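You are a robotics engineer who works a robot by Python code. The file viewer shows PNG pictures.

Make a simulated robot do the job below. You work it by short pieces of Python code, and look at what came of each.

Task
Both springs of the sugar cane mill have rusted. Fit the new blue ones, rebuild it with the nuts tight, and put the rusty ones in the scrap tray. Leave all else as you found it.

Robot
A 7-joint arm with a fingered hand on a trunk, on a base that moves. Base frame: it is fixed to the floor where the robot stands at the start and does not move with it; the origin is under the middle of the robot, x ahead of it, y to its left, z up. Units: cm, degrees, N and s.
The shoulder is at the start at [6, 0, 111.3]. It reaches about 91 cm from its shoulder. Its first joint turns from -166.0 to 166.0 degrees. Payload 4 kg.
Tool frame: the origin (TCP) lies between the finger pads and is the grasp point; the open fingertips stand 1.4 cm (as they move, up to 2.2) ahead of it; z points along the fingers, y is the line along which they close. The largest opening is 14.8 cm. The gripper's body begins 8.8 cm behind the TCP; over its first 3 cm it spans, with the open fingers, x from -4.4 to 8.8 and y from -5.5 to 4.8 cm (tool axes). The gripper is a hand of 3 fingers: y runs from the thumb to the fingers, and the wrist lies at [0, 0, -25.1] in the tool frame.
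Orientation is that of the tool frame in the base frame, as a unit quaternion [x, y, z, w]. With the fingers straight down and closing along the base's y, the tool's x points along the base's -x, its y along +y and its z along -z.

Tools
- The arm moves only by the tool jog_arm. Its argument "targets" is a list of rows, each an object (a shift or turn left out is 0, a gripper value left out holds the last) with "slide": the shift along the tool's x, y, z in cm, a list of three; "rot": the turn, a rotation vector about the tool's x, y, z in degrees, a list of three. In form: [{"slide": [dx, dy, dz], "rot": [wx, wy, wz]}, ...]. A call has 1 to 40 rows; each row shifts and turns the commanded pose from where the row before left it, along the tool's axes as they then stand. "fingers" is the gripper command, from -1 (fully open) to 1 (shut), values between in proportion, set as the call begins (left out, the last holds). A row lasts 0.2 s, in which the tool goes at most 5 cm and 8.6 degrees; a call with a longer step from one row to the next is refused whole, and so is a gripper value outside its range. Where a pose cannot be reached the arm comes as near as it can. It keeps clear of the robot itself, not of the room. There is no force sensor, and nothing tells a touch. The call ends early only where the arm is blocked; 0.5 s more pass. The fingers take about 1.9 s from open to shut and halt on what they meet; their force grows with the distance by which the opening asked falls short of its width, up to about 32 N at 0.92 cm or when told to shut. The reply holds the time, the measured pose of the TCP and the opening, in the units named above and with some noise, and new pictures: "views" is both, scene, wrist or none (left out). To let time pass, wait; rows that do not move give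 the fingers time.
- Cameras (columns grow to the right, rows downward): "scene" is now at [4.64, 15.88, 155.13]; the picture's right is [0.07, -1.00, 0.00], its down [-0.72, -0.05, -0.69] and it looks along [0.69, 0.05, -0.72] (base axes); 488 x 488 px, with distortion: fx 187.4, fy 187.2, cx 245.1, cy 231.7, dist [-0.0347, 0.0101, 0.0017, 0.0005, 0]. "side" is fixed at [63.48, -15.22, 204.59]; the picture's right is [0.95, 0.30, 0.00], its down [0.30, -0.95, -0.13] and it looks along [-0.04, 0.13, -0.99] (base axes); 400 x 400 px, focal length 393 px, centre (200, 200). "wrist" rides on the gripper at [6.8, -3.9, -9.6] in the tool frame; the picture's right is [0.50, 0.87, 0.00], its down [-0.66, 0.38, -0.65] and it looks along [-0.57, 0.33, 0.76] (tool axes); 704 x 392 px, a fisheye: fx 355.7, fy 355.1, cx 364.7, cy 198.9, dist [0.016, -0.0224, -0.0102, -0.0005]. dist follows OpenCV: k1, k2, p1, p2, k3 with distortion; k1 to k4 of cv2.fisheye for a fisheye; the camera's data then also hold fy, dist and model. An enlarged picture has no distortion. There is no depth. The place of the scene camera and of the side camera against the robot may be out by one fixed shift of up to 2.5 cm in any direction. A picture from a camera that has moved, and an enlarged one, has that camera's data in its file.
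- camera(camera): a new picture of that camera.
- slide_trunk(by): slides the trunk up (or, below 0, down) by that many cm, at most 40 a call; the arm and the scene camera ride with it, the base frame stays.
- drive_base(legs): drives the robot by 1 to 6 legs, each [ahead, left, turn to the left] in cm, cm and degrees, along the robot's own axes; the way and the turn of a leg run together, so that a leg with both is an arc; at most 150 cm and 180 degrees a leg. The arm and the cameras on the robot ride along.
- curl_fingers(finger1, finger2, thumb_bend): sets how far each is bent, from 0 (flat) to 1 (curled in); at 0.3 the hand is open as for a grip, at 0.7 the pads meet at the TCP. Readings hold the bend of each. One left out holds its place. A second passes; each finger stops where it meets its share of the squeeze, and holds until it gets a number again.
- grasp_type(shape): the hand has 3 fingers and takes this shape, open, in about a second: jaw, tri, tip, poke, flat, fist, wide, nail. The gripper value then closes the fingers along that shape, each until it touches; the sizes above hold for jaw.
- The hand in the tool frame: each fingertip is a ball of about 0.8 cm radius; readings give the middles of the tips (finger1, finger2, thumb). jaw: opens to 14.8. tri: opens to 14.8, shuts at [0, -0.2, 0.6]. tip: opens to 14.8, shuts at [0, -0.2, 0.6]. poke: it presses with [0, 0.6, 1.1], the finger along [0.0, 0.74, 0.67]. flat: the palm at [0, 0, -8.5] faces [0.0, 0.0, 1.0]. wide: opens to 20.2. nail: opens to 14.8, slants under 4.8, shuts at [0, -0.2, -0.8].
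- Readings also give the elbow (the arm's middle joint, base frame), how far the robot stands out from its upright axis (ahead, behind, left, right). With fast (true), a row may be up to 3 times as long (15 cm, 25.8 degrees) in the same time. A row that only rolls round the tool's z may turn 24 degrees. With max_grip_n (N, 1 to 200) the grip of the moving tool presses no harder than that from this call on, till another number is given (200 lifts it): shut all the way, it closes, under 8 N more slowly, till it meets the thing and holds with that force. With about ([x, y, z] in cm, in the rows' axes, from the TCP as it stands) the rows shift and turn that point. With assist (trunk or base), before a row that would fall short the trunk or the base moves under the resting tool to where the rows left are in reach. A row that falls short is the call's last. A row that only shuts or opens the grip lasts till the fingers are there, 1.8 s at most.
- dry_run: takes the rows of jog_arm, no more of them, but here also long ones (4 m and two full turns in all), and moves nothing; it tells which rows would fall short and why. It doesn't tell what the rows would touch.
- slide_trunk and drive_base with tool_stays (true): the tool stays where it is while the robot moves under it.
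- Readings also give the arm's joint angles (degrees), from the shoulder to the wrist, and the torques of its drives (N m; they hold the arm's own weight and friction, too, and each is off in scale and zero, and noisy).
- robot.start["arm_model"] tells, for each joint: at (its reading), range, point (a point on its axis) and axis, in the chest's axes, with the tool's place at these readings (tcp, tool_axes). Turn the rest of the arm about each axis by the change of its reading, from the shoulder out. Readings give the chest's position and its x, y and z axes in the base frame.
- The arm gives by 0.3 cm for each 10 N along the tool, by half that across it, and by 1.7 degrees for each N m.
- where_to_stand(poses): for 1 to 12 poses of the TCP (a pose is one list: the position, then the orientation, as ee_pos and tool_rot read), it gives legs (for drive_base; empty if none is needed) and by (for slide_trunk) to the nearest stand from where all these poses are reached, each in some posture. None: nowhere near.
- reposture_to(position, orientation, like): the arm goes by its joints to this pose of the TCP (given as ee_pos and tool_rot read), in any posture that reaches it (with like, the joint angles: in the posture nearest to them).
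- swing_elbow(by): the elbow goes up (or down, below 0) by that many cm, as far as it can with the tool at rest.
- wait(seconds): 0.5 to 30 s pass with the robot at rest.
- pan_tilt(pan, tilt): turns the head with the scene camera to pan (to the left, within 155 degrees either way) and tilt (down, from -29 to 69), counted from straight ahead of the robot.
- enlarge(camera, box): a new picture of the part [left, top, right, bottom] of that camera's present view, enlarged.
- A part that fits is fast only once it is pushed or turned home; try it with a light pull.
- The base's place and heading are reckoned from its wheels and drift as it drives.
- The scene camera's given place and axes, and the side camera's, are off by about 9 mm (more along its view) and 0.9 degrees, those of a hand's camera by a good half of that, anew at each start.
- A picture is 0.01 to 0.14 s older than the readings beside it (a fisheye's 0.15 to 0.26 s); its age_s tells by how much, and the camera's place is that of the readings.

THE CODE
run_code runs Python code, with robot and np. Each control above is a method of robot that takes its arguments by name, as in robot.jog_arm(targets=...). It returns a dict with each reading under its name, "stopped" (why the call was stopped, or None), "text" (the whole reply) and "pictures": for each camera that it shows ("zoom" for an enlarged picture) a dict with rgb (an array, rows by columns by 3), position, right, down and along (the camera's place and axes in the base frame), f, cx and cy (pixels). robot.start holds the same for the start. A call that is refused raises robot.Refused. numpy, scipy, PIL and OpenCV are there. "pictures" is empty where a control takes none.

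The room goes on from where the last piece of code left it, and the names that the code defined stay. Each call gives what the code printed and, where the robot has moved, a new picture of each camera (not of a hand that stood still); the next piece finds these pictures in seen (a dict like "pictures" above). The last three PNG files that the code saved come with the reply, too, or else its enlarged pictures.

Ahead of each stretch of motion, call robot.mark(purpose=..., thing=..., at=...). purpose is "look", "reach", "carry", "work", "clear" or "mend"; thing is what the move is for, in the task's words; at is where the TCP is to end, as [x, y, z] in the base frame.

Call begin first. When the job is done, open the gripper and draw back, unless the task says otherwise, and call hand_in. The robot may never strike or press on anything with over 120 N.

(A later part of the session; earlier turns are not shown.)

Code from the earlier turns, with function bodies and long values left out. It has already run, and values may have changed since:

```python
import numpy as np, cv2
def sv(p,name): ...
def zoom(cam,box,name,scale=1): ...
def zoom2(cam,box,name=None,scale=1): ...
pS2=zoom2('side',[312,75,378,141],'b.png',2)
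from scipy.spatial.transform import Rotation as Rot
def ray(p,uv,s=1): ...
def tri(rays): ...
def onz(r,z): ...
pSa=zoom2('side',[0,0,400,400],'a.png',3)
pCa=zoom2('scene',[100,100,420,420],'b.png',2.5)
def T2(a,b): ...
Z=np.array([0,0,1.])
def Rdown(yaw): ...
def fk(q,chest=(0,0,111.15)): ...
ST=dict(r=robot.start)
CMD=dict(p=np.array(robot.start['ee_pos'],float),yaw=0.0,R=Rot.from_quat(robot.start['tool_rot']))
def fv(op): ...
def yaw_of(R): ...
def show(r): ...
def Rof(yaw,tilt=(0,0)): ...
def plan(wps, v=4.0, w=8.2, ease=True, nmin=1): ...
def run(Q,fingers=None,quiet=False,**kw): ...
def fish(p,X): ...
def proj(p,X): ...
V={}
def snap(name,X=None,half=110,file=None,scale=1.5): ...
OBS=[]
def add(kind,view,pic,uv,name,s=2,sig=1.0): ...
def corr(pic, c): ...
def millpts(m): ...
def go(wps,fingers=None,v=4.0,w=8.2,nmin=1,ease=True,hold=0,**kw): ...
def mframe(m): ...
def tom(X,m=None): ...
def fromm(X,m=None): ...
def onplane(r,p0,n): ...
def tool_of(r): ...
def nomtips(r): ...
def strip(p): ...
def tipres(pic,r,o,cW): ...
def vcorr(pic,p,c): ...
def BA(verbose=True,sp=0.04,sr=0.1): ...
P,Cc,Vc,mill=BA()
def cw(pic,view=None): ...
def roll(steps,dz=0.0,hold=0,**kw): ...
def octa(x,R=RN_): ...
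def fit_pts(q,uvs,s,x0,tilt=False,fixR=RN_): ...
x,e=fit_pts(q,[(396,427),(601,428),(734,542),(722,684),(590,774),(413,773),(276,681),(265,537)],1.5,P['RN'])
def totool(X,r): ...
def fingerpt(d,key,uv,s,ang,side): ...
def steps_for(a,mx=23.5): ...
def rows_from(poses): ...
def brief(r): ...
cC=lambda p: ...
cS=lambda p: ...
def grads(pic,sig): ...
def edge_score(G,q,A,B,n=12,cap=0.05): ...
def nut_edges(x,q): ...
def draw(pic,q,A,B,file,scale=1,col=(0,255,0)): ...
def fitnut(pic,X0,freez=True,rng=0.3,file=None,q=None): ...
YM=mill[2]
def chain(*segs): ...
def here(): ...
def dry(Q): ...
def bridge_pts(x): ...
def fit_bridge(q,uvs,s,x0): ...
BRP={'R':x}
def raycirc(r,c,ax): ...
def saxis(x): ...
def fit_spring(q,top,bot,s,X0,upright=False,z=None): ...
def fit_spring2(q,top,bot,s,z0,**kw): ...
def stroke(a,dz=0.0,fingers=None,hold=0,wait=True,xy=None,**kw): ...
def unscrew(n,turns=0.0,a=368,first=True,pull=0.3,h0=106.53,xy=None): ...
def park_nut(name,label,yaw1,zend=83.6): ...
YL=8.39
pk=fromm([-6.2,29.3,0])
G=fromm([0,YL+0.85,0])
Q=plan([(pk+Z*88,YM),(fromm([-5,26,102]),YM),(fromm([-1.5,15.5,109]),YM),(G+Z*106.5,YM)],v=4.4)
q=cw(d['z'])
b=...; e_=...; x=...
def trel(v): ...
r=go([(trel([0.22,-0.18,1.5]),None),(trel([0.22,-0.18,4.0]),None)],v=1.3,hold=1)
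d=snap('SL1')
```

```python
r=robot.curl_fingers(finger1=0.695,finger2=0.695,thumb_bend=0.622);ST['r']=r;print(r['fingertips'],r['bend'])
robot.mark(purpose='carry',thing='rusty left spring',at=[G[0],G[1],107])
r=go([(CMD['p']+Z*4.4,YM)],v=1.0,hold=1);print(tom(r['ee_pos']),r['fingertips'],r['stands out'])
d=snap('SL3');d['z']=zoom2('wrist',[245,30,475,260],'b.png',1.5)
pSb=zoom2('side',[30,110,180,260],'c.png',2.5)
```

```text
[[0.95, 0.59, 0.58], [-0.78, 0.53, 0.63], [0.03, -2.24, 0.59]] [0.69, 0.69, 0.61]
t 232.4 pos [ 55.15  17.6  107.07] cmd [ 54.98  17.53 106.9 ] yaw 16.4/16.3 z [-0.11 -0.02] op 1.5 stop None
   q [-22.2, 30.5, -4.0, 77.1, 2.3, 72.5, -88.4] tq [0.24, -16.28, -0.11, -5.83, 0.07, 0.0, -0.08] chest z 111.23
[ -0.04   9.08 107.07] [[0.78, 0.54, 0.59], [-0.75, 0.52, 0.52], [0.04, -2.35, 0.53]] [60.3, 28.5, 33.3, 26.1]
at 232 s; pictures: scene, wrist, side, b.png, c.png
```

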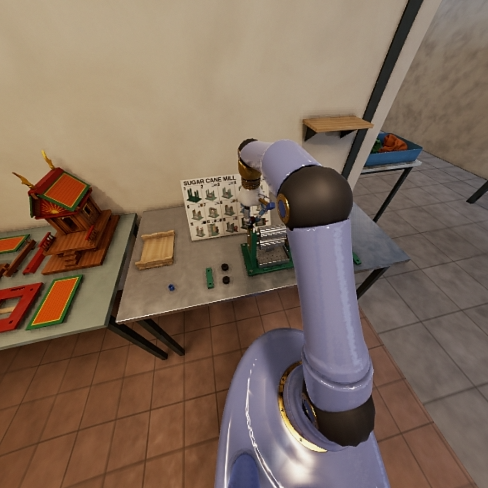

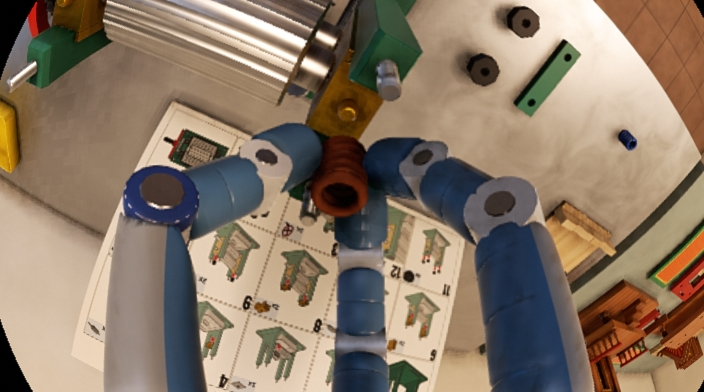

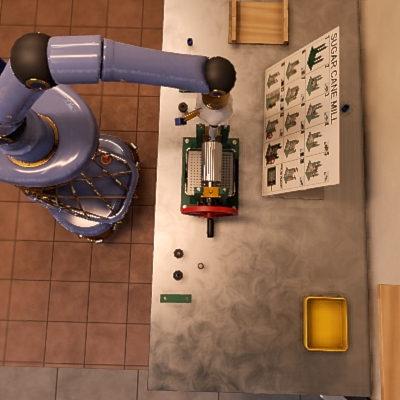

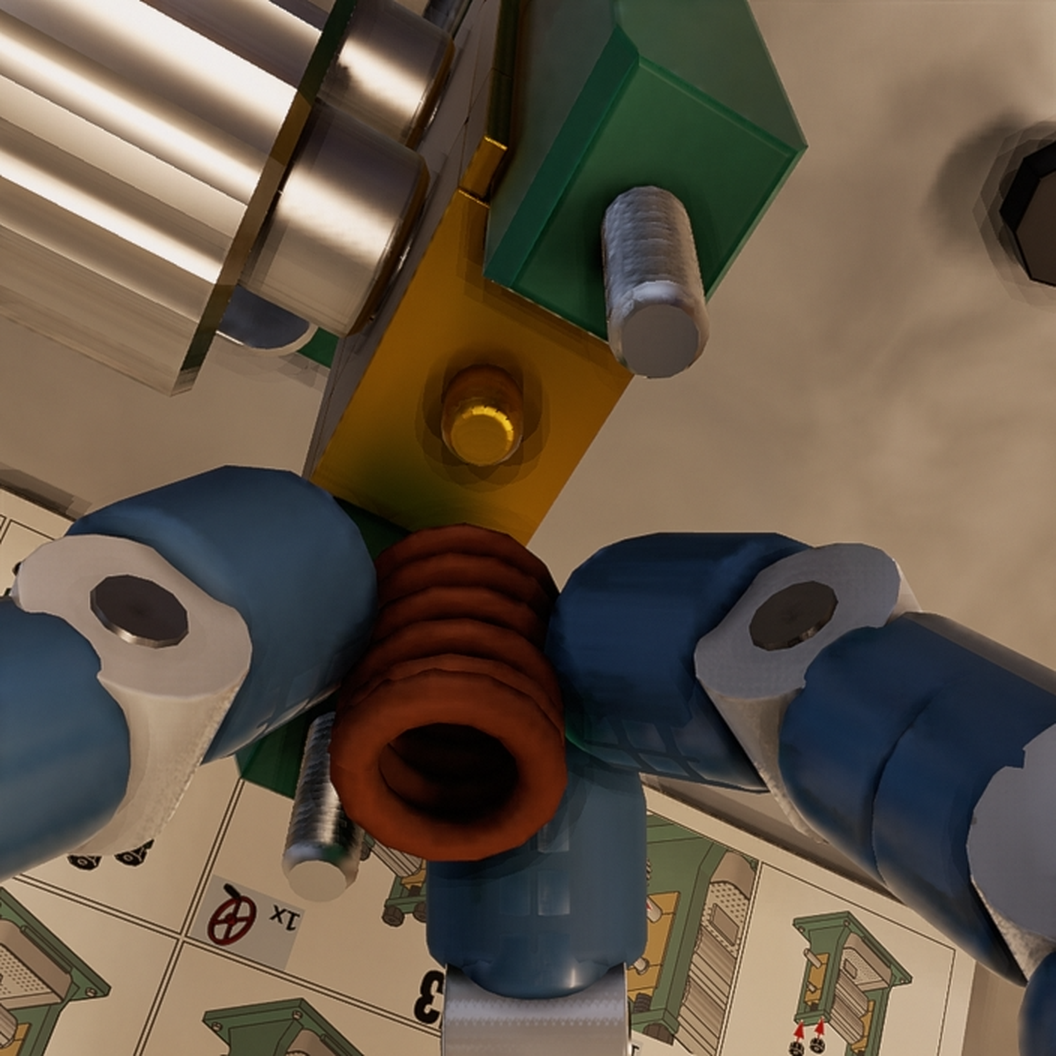

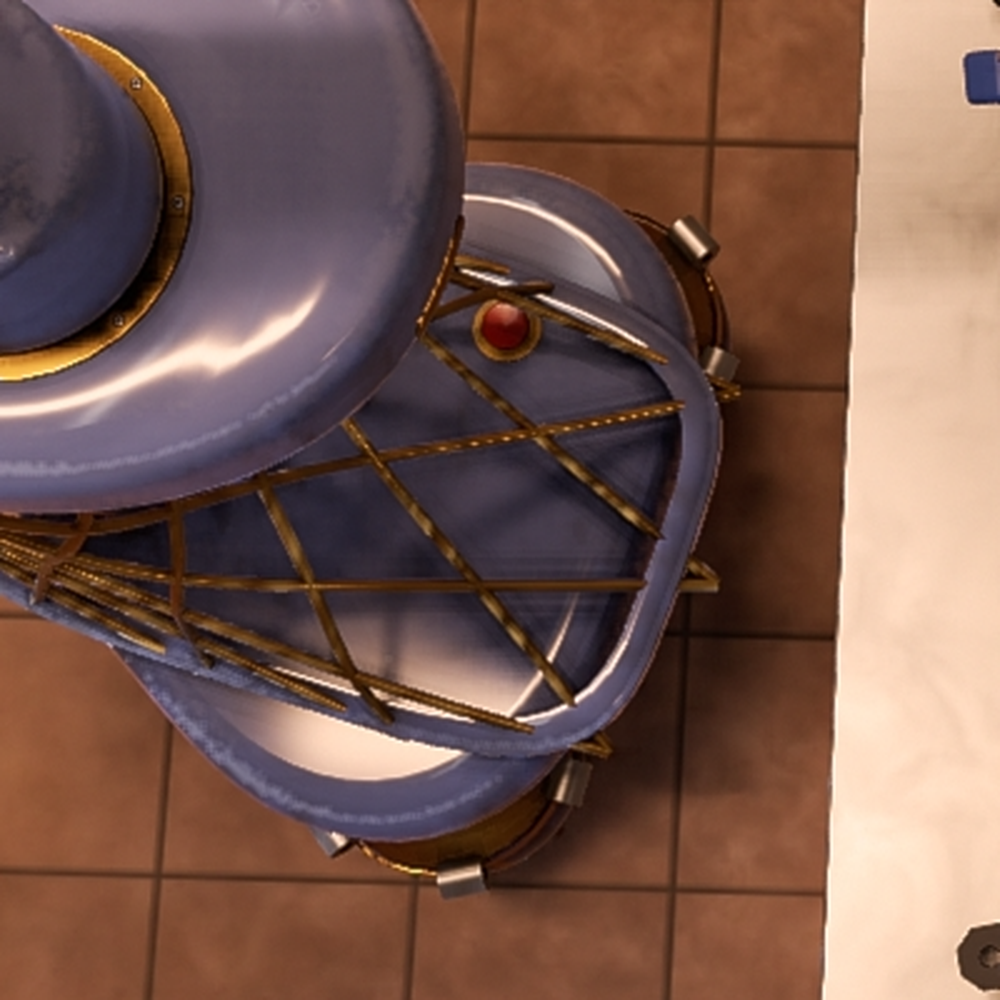

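```python
def fray(p,uv):
    x=(uv[0]-p['cx'])/p['f'];y=(uv[1]-p['cy'])/p['fy'];td=np.hypot(x,y);t=td;k=p['dist']
    for i in range(30): t=td/(1+k[0]*t**2+k[1]*t**4+k[2]*t**6+k[3]*t**8)
    dd=np.cos(t)*np.array(p['along'])+np.sin(t)*(x*np.array(p['right'])+y*np.array(p['down']))/td
    return np.array(p['position']),dd/np.linalg.norm(dd)
W=lambda n,uv: fray(cw(V[n]['raw']),uv)
print('button',tri([ray(cS(pSb),(505,325),2.5),W('g8',(523,82)),W('g10',(519,79)),W('LN1',(484,92))]))
print('tag',tri([ray(cS(pSb),(443,272),2.5),W('g8',(623,175)),W('g10',(613,166)),W('LN1',(612,176)),W('RF1',(620,221)),W('LF0',(659,171))]))
for n,uv,z in [('wheelL',(715,245),6),('wheelL2',(738,370),6),('front',(720,420),20),('front2',(700,540),20),('wheelR',(460,897),6),('wheelR2',(585,790),6),('shellL',(500,163),15),('shellR',(380,840),15)]:
    print(n,onz(ray(cS(pSb),uv,2.5),z))
print('plate',[onz(ray(cS(pSa),uv,3),90)[:2] for uv in [(297,400),(280,300),(220,230),(100,200),(270,490),(200,540),(130,555)]])
def vplane(a,b):
    n=np.cross(a[1],b[1]);n/=np.linalg.norm(n);return a[0],n
qq=cw(V['p3']['zP'])
pl=[vplane(ray(qq,(797,950),2),ray(qq,(883,390),2)),vplane(W('g8',(603,62)),W('g8',(690,125))),vplane(W('LN1',(560,125)),W('LN1',(610,160))),vplane(W('RF1',(600,110)),W('RF1',(655,175)))]
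for z in (30,60):
    A=np.array([n[:2] for o,n in pl]);b_=np.array([n@o-n[2]*z for o,n in pl]);c_=np.linalg.lstsq(A,b_,rcond=None)[0];print('column',z,c_,A@c_-b_)
for uv in [(440,1075),(520,820),(583,600),(622,435),(620,950),(975,950),(1000,1010),(400,1078),(600,1093),(800,1138),(920,1190)]:
    o,dd=ray(qq,uv,2);t=((c_-o[:2])@dd[:2])/(dd[:2]@dd[:2]);X=o+t*dd;print(uv,'r',np.linalg.norm(X[:2]-c_).round(1),'z',X[2].round(1),'| x=22:',o+dd*(22-o[0])/dd[0],'x=12:',o+dd*(12-o[0])/dd[0])
print('legL foot',tom(onz(ray(cC(pCa),(318,968),2.5),0)),'legR foot',tom(onz(ray(cC(pCa),(903,822),2.5),0)),'other',tom(onz(ray(cC(pCa),(255,985),2.5),0)))
print('table FL',tom(onz(ray(cC(pCa),(67,845),2.5),81.9)),'robot',tom([0,0,0]))
print('apron',tom(onplane(ray(cC(pCa),(500,762),2.5),fromm([-15,0,0]),e)))
```

```text
button (array([ 6.46, 12.52, 24.97]), array([0.34, 0.28, 0.16, 0.2 ]))
tag (array([22.64,  3.67, 87.92]), array([0.52, 0.52, 0.42, 0.37, 0.21, 0.26]))
wheelL [13.92 26.98  6.  ]
wheelL2 [18.89 18.08  6.  ]
front [21.94 11.79 20.  ]
front2 [23.45  3.08 20.  ]
wheelR [ 12.18 -26.83   6.  ]
wheelR2 [ 18.47 -16.32   6.  ]
shellL [-1.31 26.07 15.  ]
shellR [  7.56 -24.27  15.  ]
plate [array([22.03,  9.23]), array([16.77, 18.64]), array([ 8.29, 23.86]), array([-4.69, 23.14]), array([22.63, -0.34]), array([17.75, -7.24]), array([ 11.67, -10.79])]
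column 30 [-15.27  -2.98] [ 3.    2.13 -1.56  2.22]
column 60 [-4.39 -4.19] [ 1.63  2.15 -0.99  0.35]
(440, 1075) r 13.4 z 79.2 | x=22: [22.   -0.51 83.93] x=12: [12.    3.58 81.7 ]
(520, 820) r 13.3 z 70.9 | x=22: [22.   -0.58 78.44] x=12: [12.    3.5  74.89]
(583, 600) r 13.5 z 61.9 | x=22: [22.   -0.47 72.5 ] x=12: [12.    3.63 67.53]
(622, 435) r 14.0 z 53.9 | x=22: [22.   -0.11 67.04] x=12: [12.    4.08 60.77]
(620, 950) r 8.3 z 74.6 | x=22: [22.   -4.05 81.41] x=12: [12.   -0.8  78.57]
(975, 950) r 5.6 z 73.8 | x=22: [ 22.   -12.86  81.43] x=12: [ 12.   -11.71  78.59]
(1000, 1010) r 6.8 z 75.8 | x=22: [ 22.   -13.58  82.68] x=12: [ 12.   -12.6   80.14]
(400, 1078) r 14.7 z 79.4 | x=22: [22.    0.41 83.99] x=12: [12.    4.72 81.77]
(600, 1093) r 7.8 z 79.1 | x=22: [22.   -4.38 84.28] x=12: [12.   -1.21 82.13]
(800, 1138) r 0.3 z 80.0 | x=22: [22.   -9.21 85.13] x=12: [12.   -7.19 83.17]
(920, 1190) r 4.3 z 81.4 | x=22: [ 22.   -12.06  86.06] x=12: [ 12.   -10.72  84.33]
legL foot [-13.66  61.34   0.  ] legR foot [-13.78 -60.57   0.  ] other [-13.86  72.81   0.  ]
table FL [-17.03  64.94  81.9 ] robot [-57.91   7.7    0.  ]
Traceback (most recent call last):
  File "code60", line 23, in <module>
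    print('apron',tom(onplane(ray(cC(pCa),(500,762),2.5),fromm([-15,0,0]),e)))
                      ~~~~~~~^^^^^^^^^^^^^^^^^^^^^^^^^^^^^^^^^^^^^^^^^^^^^^^
  File "code18", line 14, in onplane
    o,dd=r;return o+dd*((p0-o)@n)/(dd@n)
                        ~~~~~~^~
ValueError: matmul: Input operand 1 does not have enough dimensions (has 0, gufunc core with signature (n?,k),(k,m?)->(n?,m?) requires 1)
at 232 s; pictures: none, as the robot has not moved
```

```python
c,e,l=mframe(mill)
d=V['SL3'];q=cw(d['z'])
x,b,e_=fit_spring2(q,[(330,757),(567,770),(450,861),(365,826),(537,829),(379,763),(518,772),(448,722),(448,810)],[(465,524),(410,536),(520,541)],1.5,107.6)
print('held',x[3:],e_,totool(x[:3],d['r']),totool(b,d['r']));zb=totool(b,d['r'])[2]
print('pin',tom(onz(ray(q,(482,440),1.5),101.7)),'studs',[tom(onz(ray(q,uv,1.5),105.72)) for uv in [(660,339),(317,881)]])
rs1=[ray(cw(o[2]),o[3]) if o[0]=='W' else ray(corr(o[2],Cc[o[0]]),o[3]) for o in OBS if o[4]=='s1']
S1,e_=tri(rs1);print('s1',S1,e_,tom(S1))
S2=onz(ray(cS(pS2),(419,385),2),84.3);print('s2',S2,tom(S2))
pk=fromm([4.3,22.3,0])
robot.mark(purpose='carry',thing='rusty left spring',at=[pk[0],pk[1],81.9+zb])
Q=plan([(fromm([1,13.5,107.5]),YM),(fromm([3.8,21,100]),YM),(pk+Z*91,YM),(pk+Z*(82.9+zb),YM)],v=4.2)
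Q=np.vstack([Q,np.r_[pk+Z*(81.9+zb+0.2),YM,0,0],np.r_[pk+Z*(81.9+zb-0.3),YM,0,0]])
assert dry(Q) and 1.6<zb<2.4
r=run(Q)
robot.mark(purpose='clear',thing='rusty left spring',at=[pk[0],pk[1],88])
r=robot.curl_fingers(finger1=0.655,finger2=0.655,thumb_bend=0.57);ST['r']=r;print(r['fingertips'])
d=snap('SL5');d['z']=zoom2('wrist',[245,60,475,290],'b.png',1)
G=S1*[1,1,0]+0.85*l;print(G,np.linalg.norm(G[:2]-[6,0]))
robot.mark(purpose='reach',thing='near blue spring',at=[G[0],G[1],84.0])
Q=plan([(pk+Z*88,YM),(pk+(G-pk)*.3+Z*90,YM),(pk+(G-pk)*.85+Z*89,YM),(G+Z*87,YM)],v=3.5)
Q=np.vstack([Q,Q[-1:],Q[-1:]])
assert dry(Q)
r=run(Q);print(r['fingertips'])
d=snap('N0');d['z']=zoom2('wrist',[245,30,475,260],'a.png',1.5)
```

```text
held [-1.24  2.93] 0.7667485228423828 [-0.09 -0.83 -0.46] [ 0.04 -0.85  1.99]
pin [ -0.05   8.27 101.7 ] studs [array([ -3.39,   8.24, 105.72]), array([  3.31,   8.28, 105.72])]
s1 [37.56 49.19 84.17] [0.35 0.25 0.05 0.28 0.3  0.12] [-8.03 44.35 84.17]
s2 [92.7  42.98 84.3 ] [43.14 22.88 84.3 ]
11 every row is in reach
t 235.0 pos [55.67 31.38 83.73] cmd [55.59 31.51 83.59] yaw 16.4/16.3 z [-0.11 -0.02] op 1.5 stop None
   q [-32.2, 59.0, 0.1, 68.0, 0.1, 53.0, -74.2] tq [-0.01, -21.61, 0.15, -4.52, 0.07, -0.04, -0.08] chest z 111.23
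[[1.4, 0.82, 0.59], [-1.41, 0.86, 0.59], [-0.08, -3.4, 0.59]]
[37.32 50.01  0.  ] 59.00678296039673
13 every row is in reach
t 238.5 pos [37.47 49.94 87.33] cmd [37.32 50.01 87.  ] yaw 16.4/16.3 z [0. 0.] op 2.99 stop None
   q [-57.7, 56.2, 0.1, 67.0, -0.1, 56.9, -48.6] tq [0.35, -21.1, 0.41, -4.71, 0.17, -0.07, -0.12] chest z 111.21
[[1.46, 0.91, 0.58], [-1.49, 0.95, 0.55], [-0.08, -3.4, 0.59]]
at 239 s; pictures: scene, wrist, side, b.png, a.png
```

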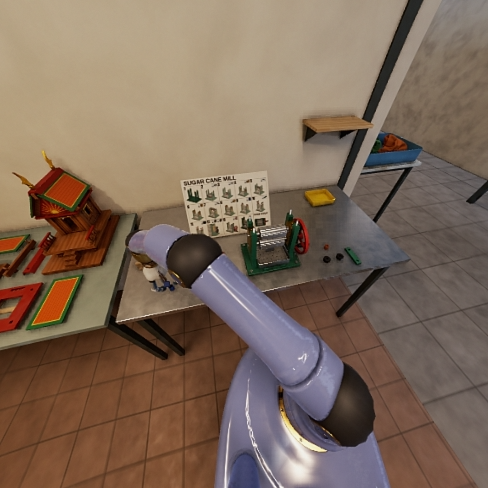

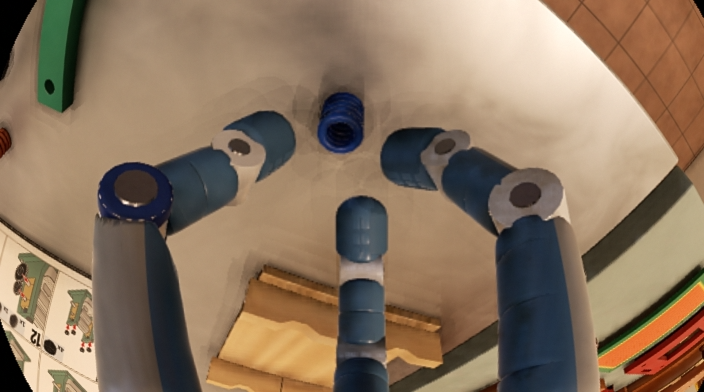

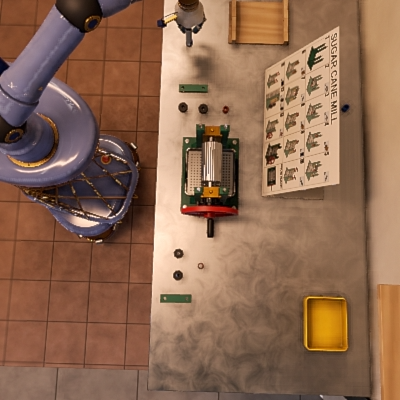

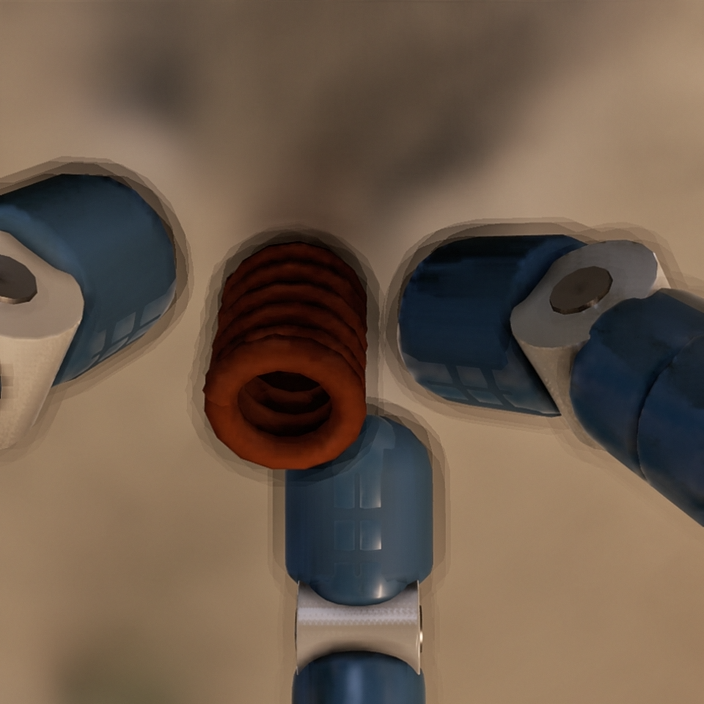

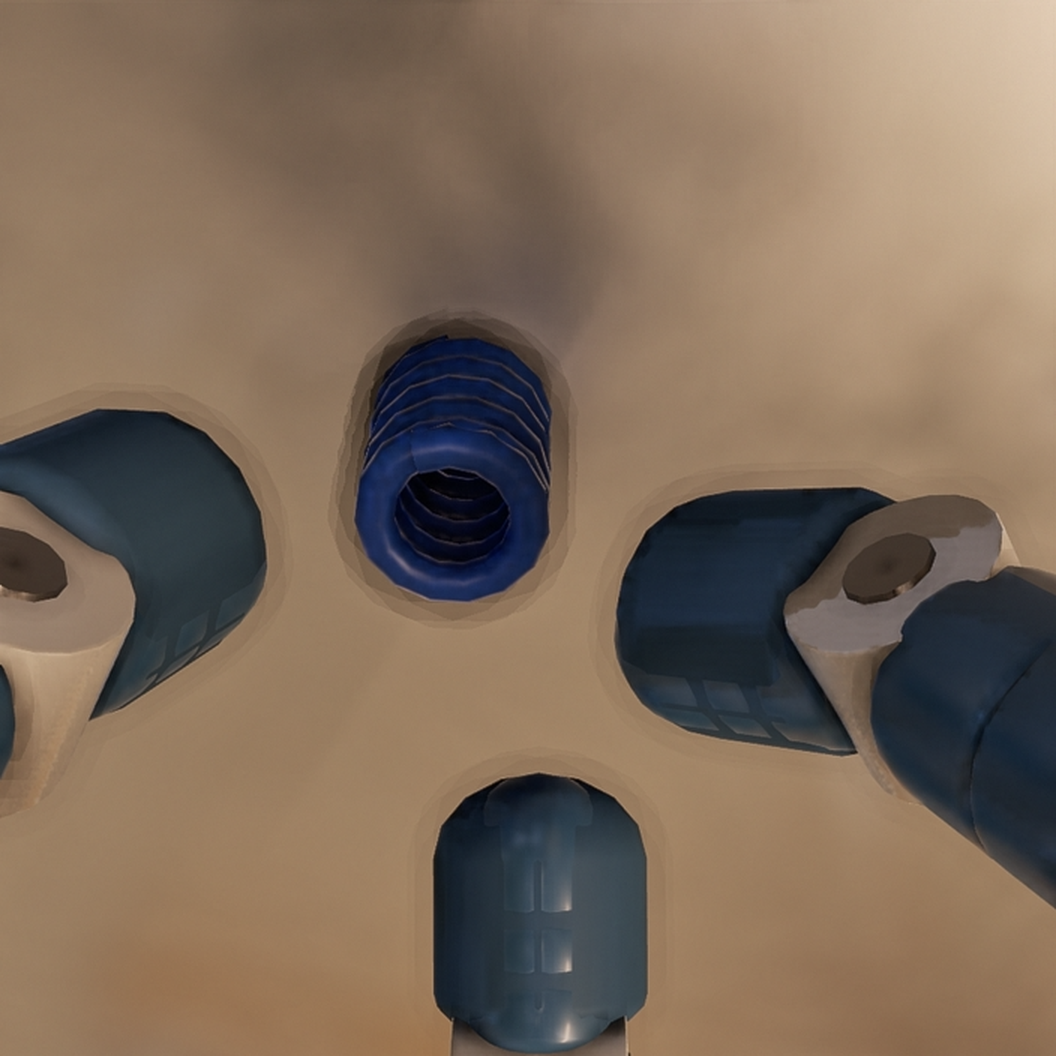

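```python
q=cw(d['z'])
x,b,e_=fit_spring2(q,[(355,510),(549,520),(453,602),(382,570),(525,572),(395,512),(511,517),(453,467),(453,563)],[(460,337),(415,347),(510,352)],1.5,84.3)
print(x,b,e_,totool(x[:3],r),totool(b,r))
x2,b2,e_=fit_spring2(q,[(355,510),(549,520),(453,602),(382,570),(525,572),(395,512),(511,517),(453,467),(453,563)],[(460,337),(415,347),(510,352)],1.5,84.3,upright=True)
print(x2,b2,e_,totool(x2[:3],r))
t=totool(x2[:3],r)
tgt=trel([t[0]+0.03,t[1]+0.9,0]);tgt[2]=x2[2]-0.3-0.15
print(tgt)
r=go([(tgt+Z*1.8,None),(tgt,None)],v=1.2,hold=2)
d=snap('N1');d['z']=zoom2('wrist',[245,60,475,290],'a.png',1.5)
```

```text
[37.66 49.03 84.24 -0.41 -0.35] [37.67 49.01 81.79] 0.5749015035325862 [ 0.08 -0.92  3.09] [ 0.07 -0.94  5.54]
[37.66 49.03 84.24 -0.   -0.  ] [37.66 49.03 81.79] 0.6077409758189072 [ 0.08 -0.93  3.09]
[37.22 49.95 83.79]
t 240.1 pos [37.39 50.   83.88] cmd [37.22 49.95 83.79] yaw 16.4/16.3 z [-0.02  0.11] op 2.99 stop None
   q [-57.6, 59.5, 0.4, 67.0, -0.3, 53.5, -48.5] tq [0.03, -21.38, -0.06, -4.73, 0.06, 0.08, -0.08] chest z 111.21
at 240 s; pictures: scene, wrist, side, a.png
```

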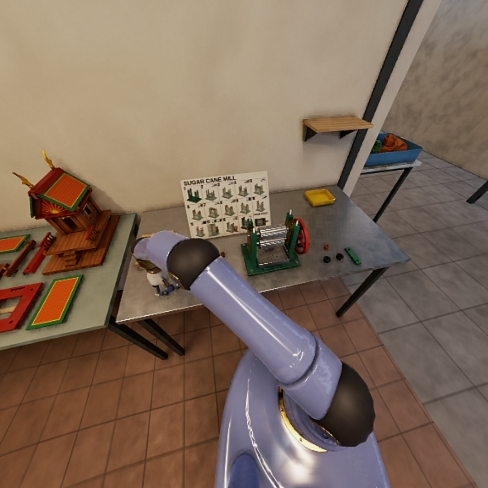

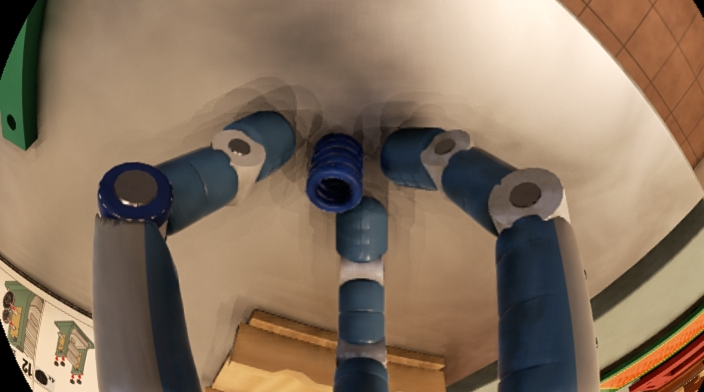

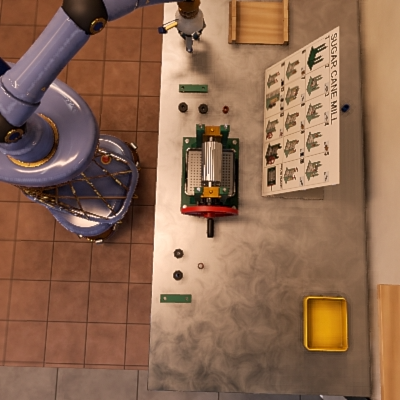

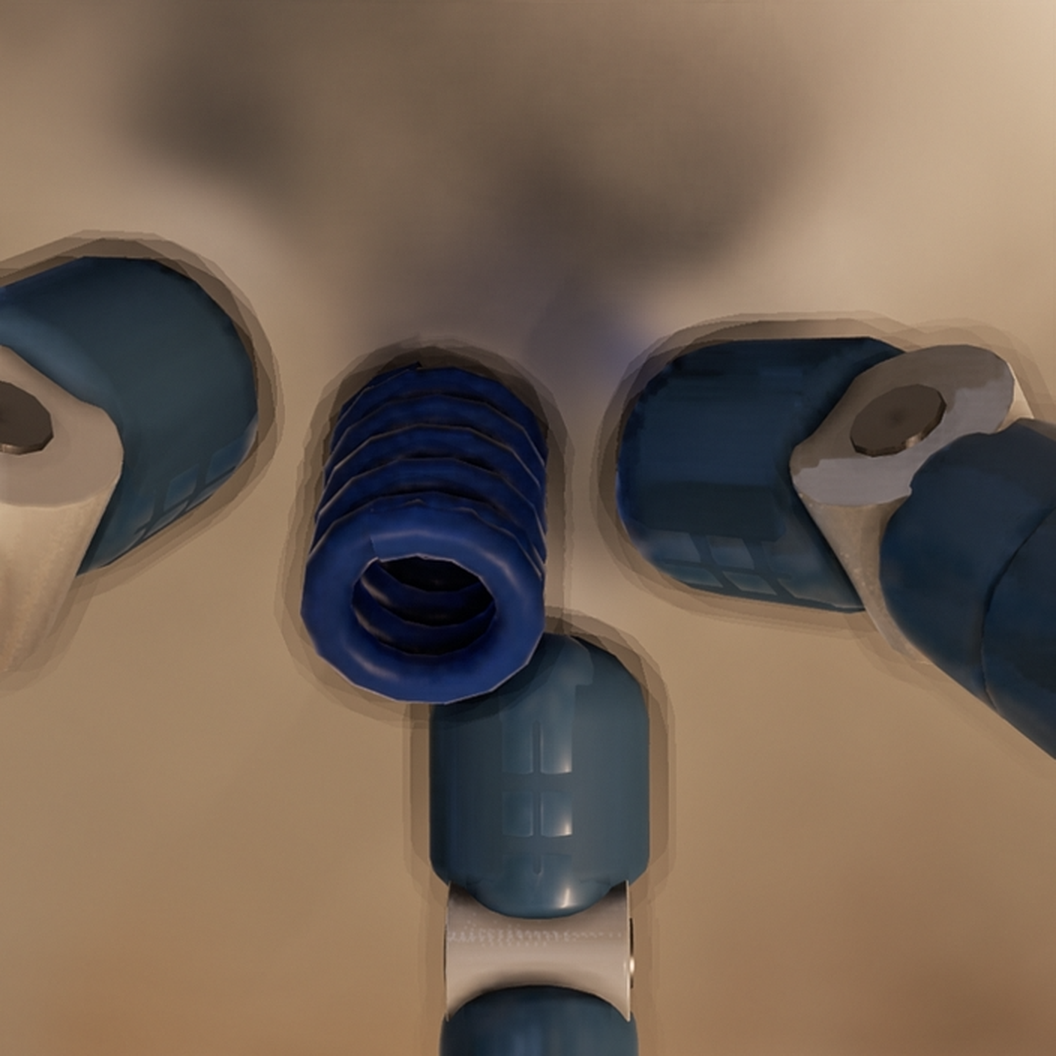

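```python
r=robot.curl_fingers(finger1=0.695,finger2=0.695,thumb_bend=0.622);ST['r']=r;print(r['fingertips'],r['bend'])
d=snap('N2');d['z']=zoom2('wrist',[245,60,475,290],'b.png',1)
PINL=fromm([-0.05,8.33,0])
G=PINL+0.85*l+0.0*e
robot.mark(purpose='carry',thing='near blue spring',at=[G[0],G[1],102.9])
p=CMD['p'].copy()
Q=plan([(p+Z*3.5,YM),(fromm([-6,36,98]),YM),(fromm([-1.5,18,108.5]),YM),(G+Z*108+0.3*l,YM),(G+Z*106.0,YM)],v=4.0)
Q=np.vstack([Q,Q[-1:],Q[-1:]])
assert dry(Q)
r=run(Q);print(r['fingertips'],tom(r['ee_pos']))
d=snap('N3');d['z']=zoom2('wrist',[245,30,475,260],'a.png',1.5)
```

```text
[[0.87, 0.61, 0.71], [-0.88, 0.5, 0.69], [0.01, -2.34, 0.74]] [0.68, 0.68, 0.63]
16 every row is in reach
t 244.7 pos [ 55.26  17.55 106.05] cmd [ 55.11  17.69 106.  ] yaw 16.4/16.3 z [-0.11 -0.02] op 1.49 stop None
   q [-23.4, 31.3, -5.7, 77.7, 3.2, 71.2, -88.9] tq [-0.54, -17.18, -0.54, -5.2, -0.05, -0.05, -0.05] chest z 111.2
[[0.87, 0.61, 0.71], [-0.75, 0.54, 0.57], [0.02, -2.18, 0.65]] [  0.06   9.   106.05]
at 245 s; pictures: scene, wrist, side, b.png, a.png
```

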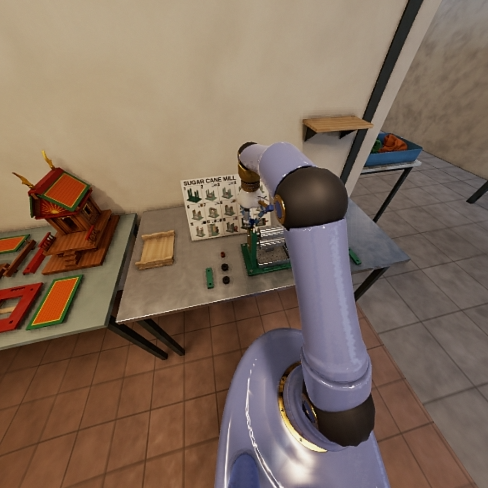

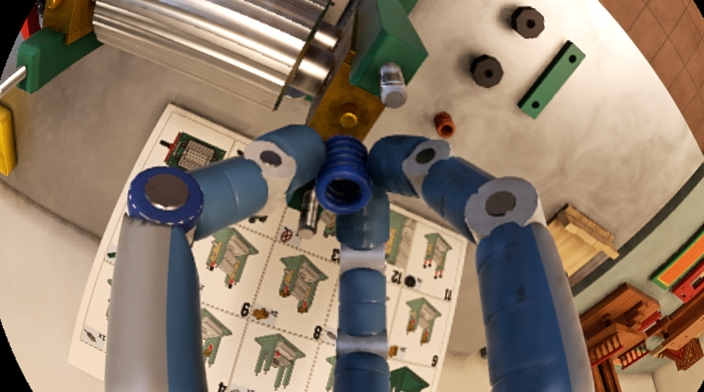

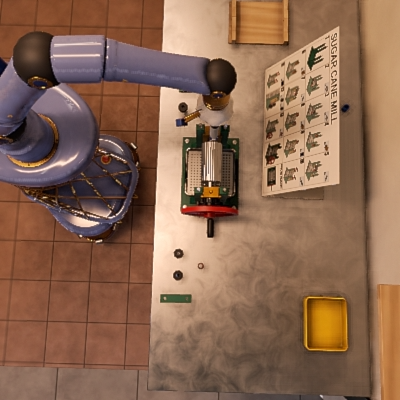

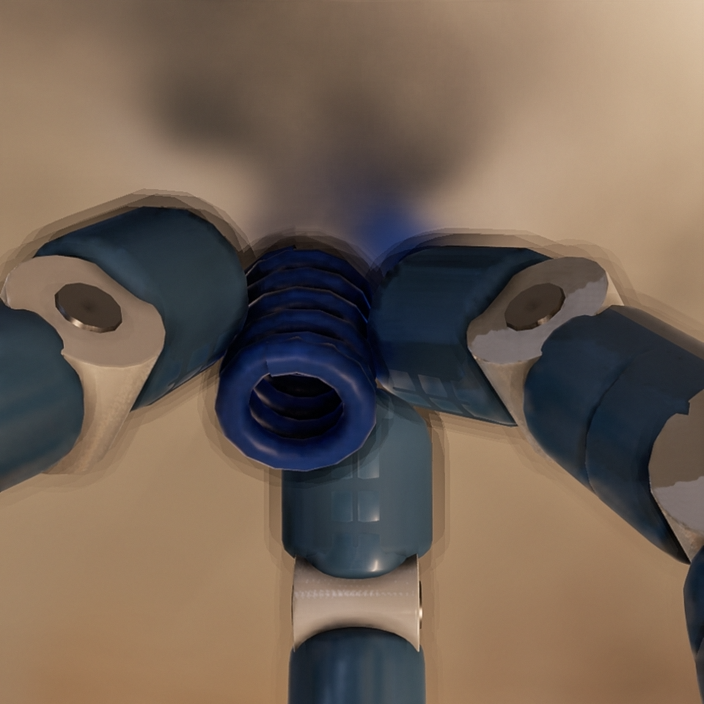

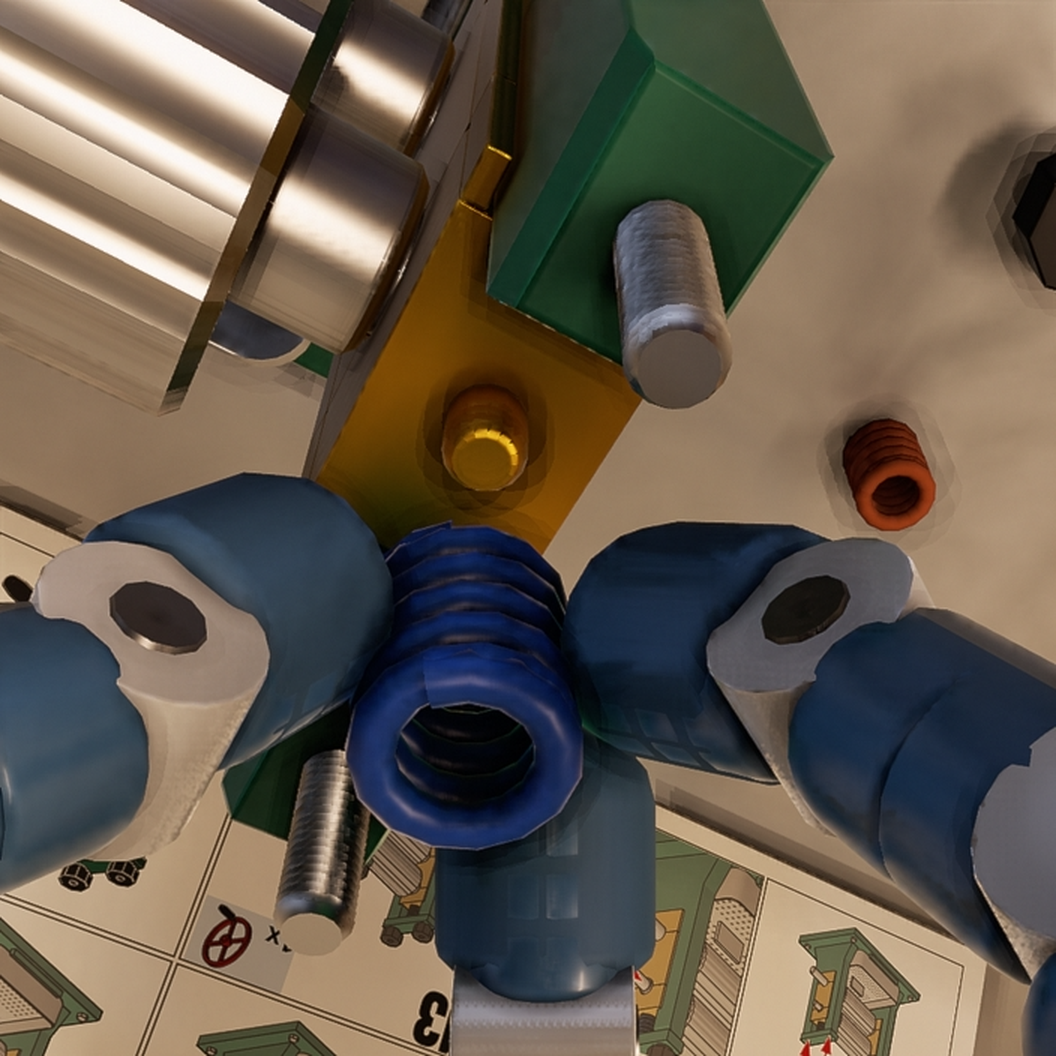

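```python
q=cw(d['z'])
x,b,e_=fit_spring2(q,[(347,745),(583,757),(466,849),(380,812),(554,815),(397,750),(535,757),(466,705),(466,799)],[(480,526),(425,535),(535,545)],1.5,106.4)
print('held',x[3:],e_,totool(x[:3],r),totool(b,r),tom(x[:3]),tom(b))
pin=onz(ray(q,(484,464),1.5),101.7);st=[onz(ray(q,uv,1.5),105.72) for uv in [(680,369),(312,933)]]
print('pin',tom(pin),[tom(s_) for s_ in st],tom(np.mean(st,0)))
tg=(pin+np.mean(st,0))/2;dl=(tg-b)*[1,1,0];print(dl)
assert np.linalg.norm(dl)<0.4 and e_<1.5
zend=CMD['p'][2]-(b[2]-100.75)-0.15
robot.mark(purpose='work',thing='near blue spring',at=list((CMD['p']+dl)[:2])+[zend])
p=CMD['p']+dl
Q=np.array([np.r_[p[0],p[1],z,YM,0,0] for z in (105.2,104.4,103.9,103.5,103.1,zend,zend)])
r=run(Q);print(r['fingertips'],tom(r['ee_pos']))
d=snap('N4');d['z']=zoom2('wrist',[245,60,475,290],'a.png',1.5)
```

```text
held [ 0.17 -0.81] 0.8044939237243541 [-0.17 -0.41 -0.38] [-0.21 -0.41  2.07] [  0.23   8.59 106.43] [  0.26   8.59 103.98]
pin [ -0.01   8.46 101.7 ] [array([ -3.34,   8.46, 105.72]), array([  3.38,   8.49, 105.72])] [  0.02   8.48 105.72]
[-0.21 -0.19 -0.  ]
t 246.3 pos [ 55.2   17.44 102.8 ] cmd [ 54.89  17.5  102.62] yaw 16.4/16.3 z [-0.11 -0.02] op 1.5 stop None
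   q [-23.0, 32.5, -5.3, 81.8, 3.2, 66.0, -89.2] tq [1.0, -15.89, -1.16, -4.62, -0.32, 0.25, -0.08] chest z 111.2
[[0.9, 0.7, 0.7], [-0.75, 0.54, 0.57], [0.02, -2.18, 0.65]] [ -0.03   8.91 102.8 ]
at 246 s; pictures: scene, wrist, side, a.png
```

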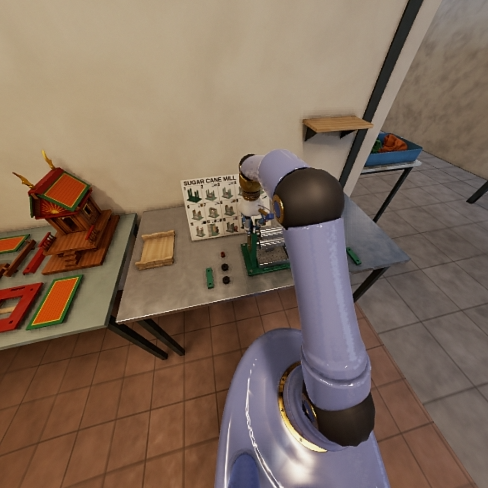

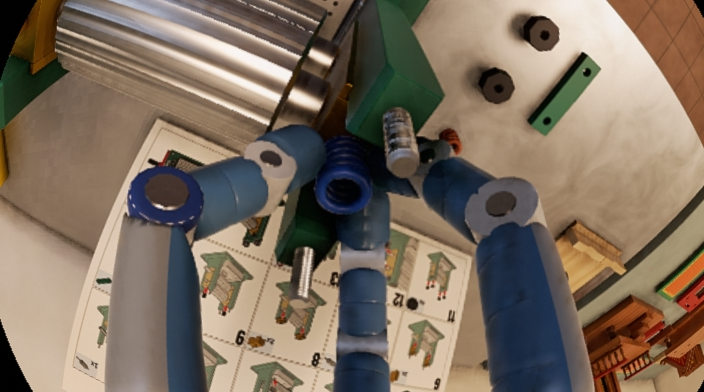

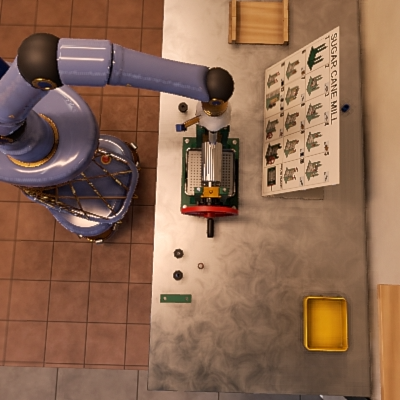

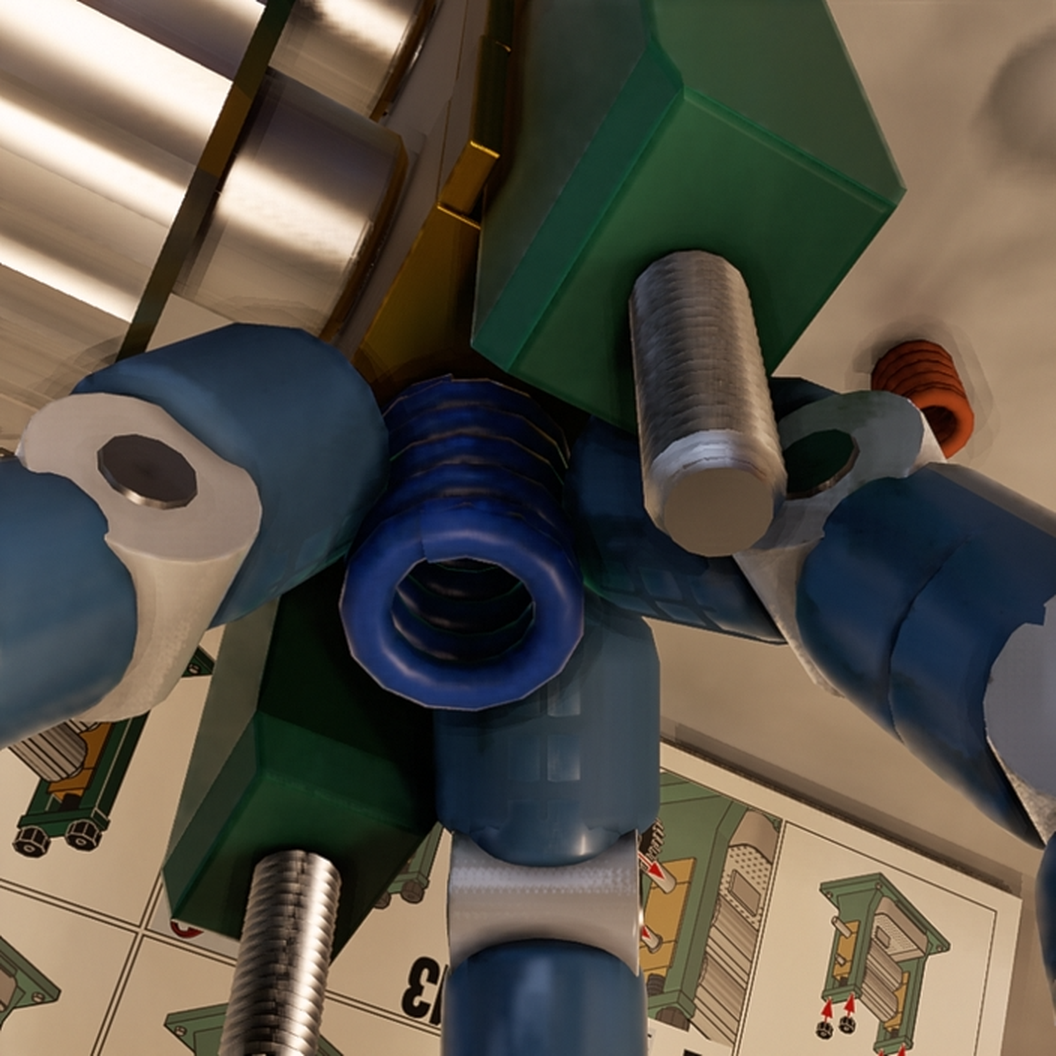

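```python
robot.mark(purpose='clear',thing='near blue spring',at=list(CMD['p'][:2])+[107.5])
r=robot.curl_fingers(finger1=0.665,finger2=0.665,thumb_bend=0.58);ST['r']=r;print(r['fingertips'])
r=go([(CMD['p']+Z*2+0.15*l,None),(CMD['p']+Z*5+0.3*l,None)],v=1.8,hold=1)
d=snap('N5');d['z']=zoom2('wrist',[245,30,475,260],'a.png',1.5)
Ms=[];Ts=[]
for k,v in V.items():
    p_,R_=tool_of(v['r']);pic=v['raw']
    Ts.append(R_.inv().apply(pic['position']-p_));Ms.append(R_.inv()*Rot.from_matrix(np.array([pic['right'],pic['down'],pic['along']]).T))
Ts=np.array(Ts);print(Ts.mean(0),Ts.std(0));CAMT=np.median(Ts,0);CAMR=Rot.concatenate(Ms).mean()
print(np.std([(CAMR.inv()*m).as_rotvec(degrees=True) for m in Ms],0),totool(V['N3']['raw']['position'],V['N3']['r']))
def pictool(pic):
    Rc=Rot.from_matrix(np.array([pic['right'],pic['down'],pic['along']]).T);Rt=Rc*CAMR.inv()
    return np.array(pic['position'])-Rt.apply(CAMT),Rt
def intool(X,pic):
    p_,R_=pictool(pic);return R_.inv().apply(X-p_)
```

```text
[[1.13, 0.69, 0.72], [-1.12, 0.78, 0.58], [-0.03, -3.12, 0.65]]
t 248.5 pos [ 54.92  17.88 107.75] cmd [ 54.81  17.79 107.62] yaw 16.4/16.3 z [-0.02  0.11] op 2.63 stop None
   q [-23.2, 30.0, -4.9, 76.8, 2.7, 73.3, -88.2] tq [-0.29, -16.1, -0.11, -5.73, 0.04, 0.09, -0.05] chest z 111.2
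[ 6.86 -3.89 -9.62] [0.12 0.09 0.07]
[0.08 0.07 0.08] [ 6.76 -3.77 -9.67]
at 249 s; pictures: scene, wrist, side, a.png
```

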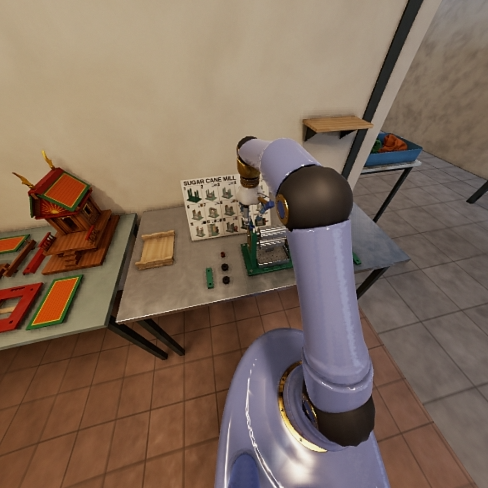

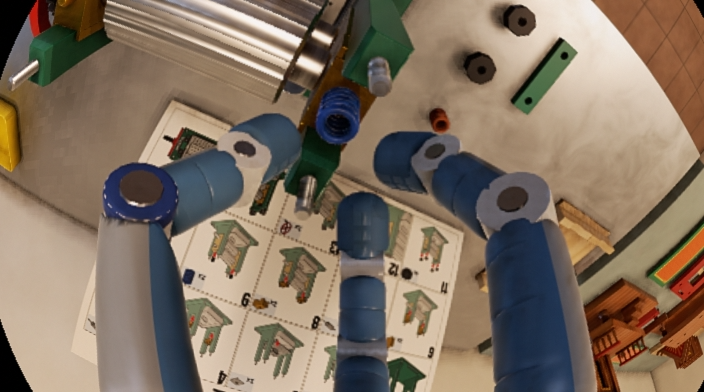

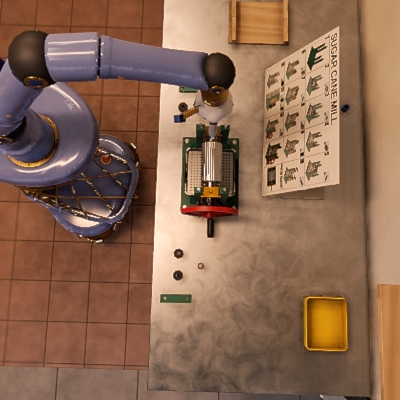

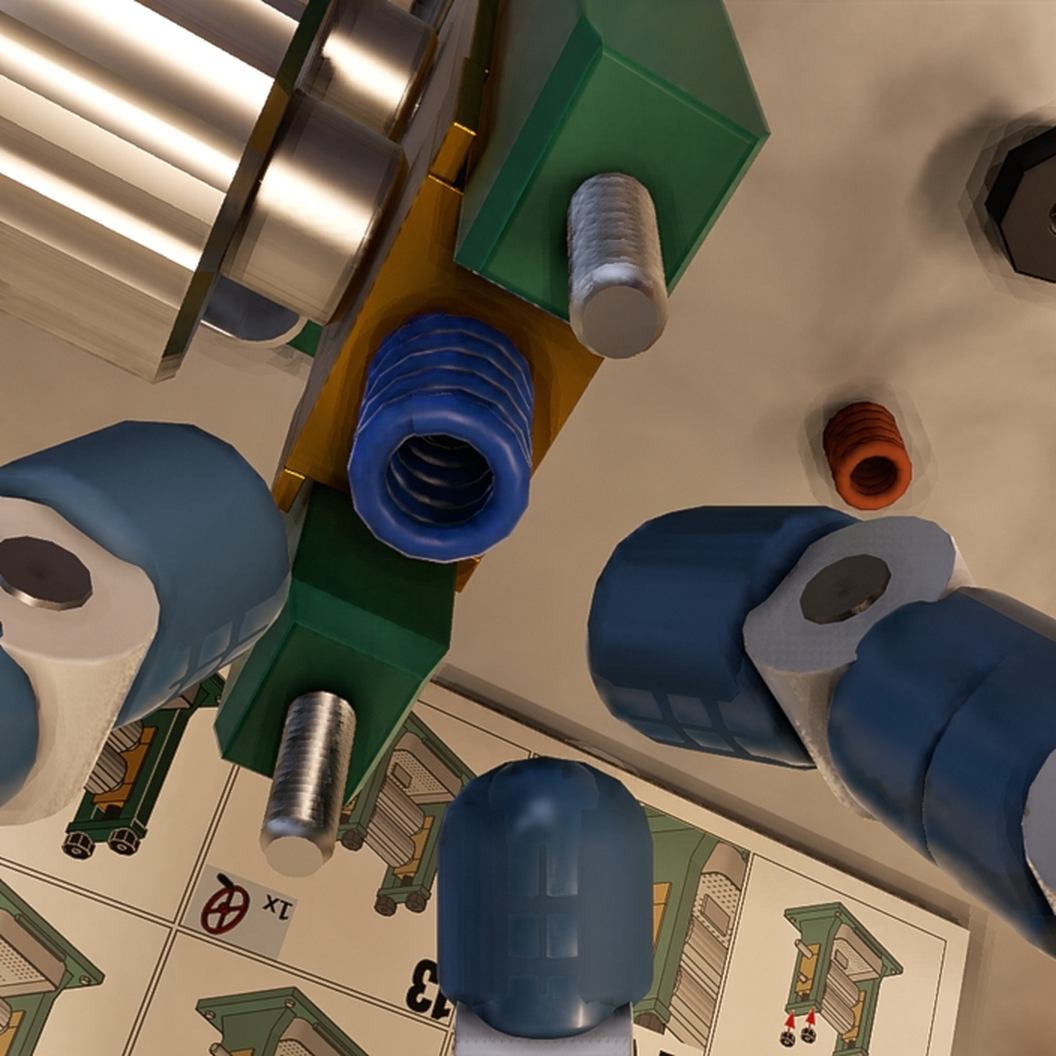

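```python
q=cw(d['z'])
x,b,e_=fit_spring2(q,[(349,472),(531,483),(440,562),(374,533),(507,535),(387,477),(495,483),(440,433),(440,525)],[(450,314),(408,322),(492,325)],1.5,103.2)
st=[onz(ray(q,uv,1.5),105.72) for uv in [(619,321),(293,857)]]
print(tom(x[:3]),x[3:],tom(b),e_,tom(np.mean(st,0)))
B=BRP['L'];yb=B[3];nb=np.array([-np.sin(np.radians(yb)),np.cos(np.radians(yb)),0])
G=B[:3]*[1,1,0]+0.66*nb
robot.mark(purpose='reach',thing='left bridge',at=[G[0],G[1],83.25])
Q=plan([(fromm([-1.5,15.5,108.5]),YM),(fromm([-5.5,27,101]),yb),(G+Z*90,yb),(G+Z*84.2,yb)],v=4.4)
Q=np.vstack([Q,np.r_[G+Z*83.5,yb,0,0],np.r_[G+Z*83.1,yb,0,0],np.r_[G+Z*83.1,yb,0,0]])
assert dry(Q)
r=run(Q,fingers=fv(5.2),max_grip_n=15);print(r['fingertips'])
d=snap('BL5');d['z']=zoom2('wrist',[215,20,505,310],'a.png',1)
```

```text
[  0.05   8.4  103.62] [-0.24 -0.33] [  0.06   8.39 101.17] 0.53068828863654 [  0.31   8.6  105.72]
14 every row is in reach
t 251.4 pos [43.49 34.71 83.54] cmd [43.41 35.01 83.1 ] yaw 16.4/16.6 z [-0.02  0.11] op 5.23 stop None
   q [-43.3, 48.3, -0.6, 91.6, 0.9, 40.1, -64.2] tq [-0.53, -15.75, -0.47, -2.97, -0.04, -0.18, -0.04] chest z 111.34
[[2.9, 1.7, 0.5], [-2.79, 1.68, 0.58], [0.0, -3.4, 0.65]]
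at 251 s; pictures: scene, wrist, side, a.png
```

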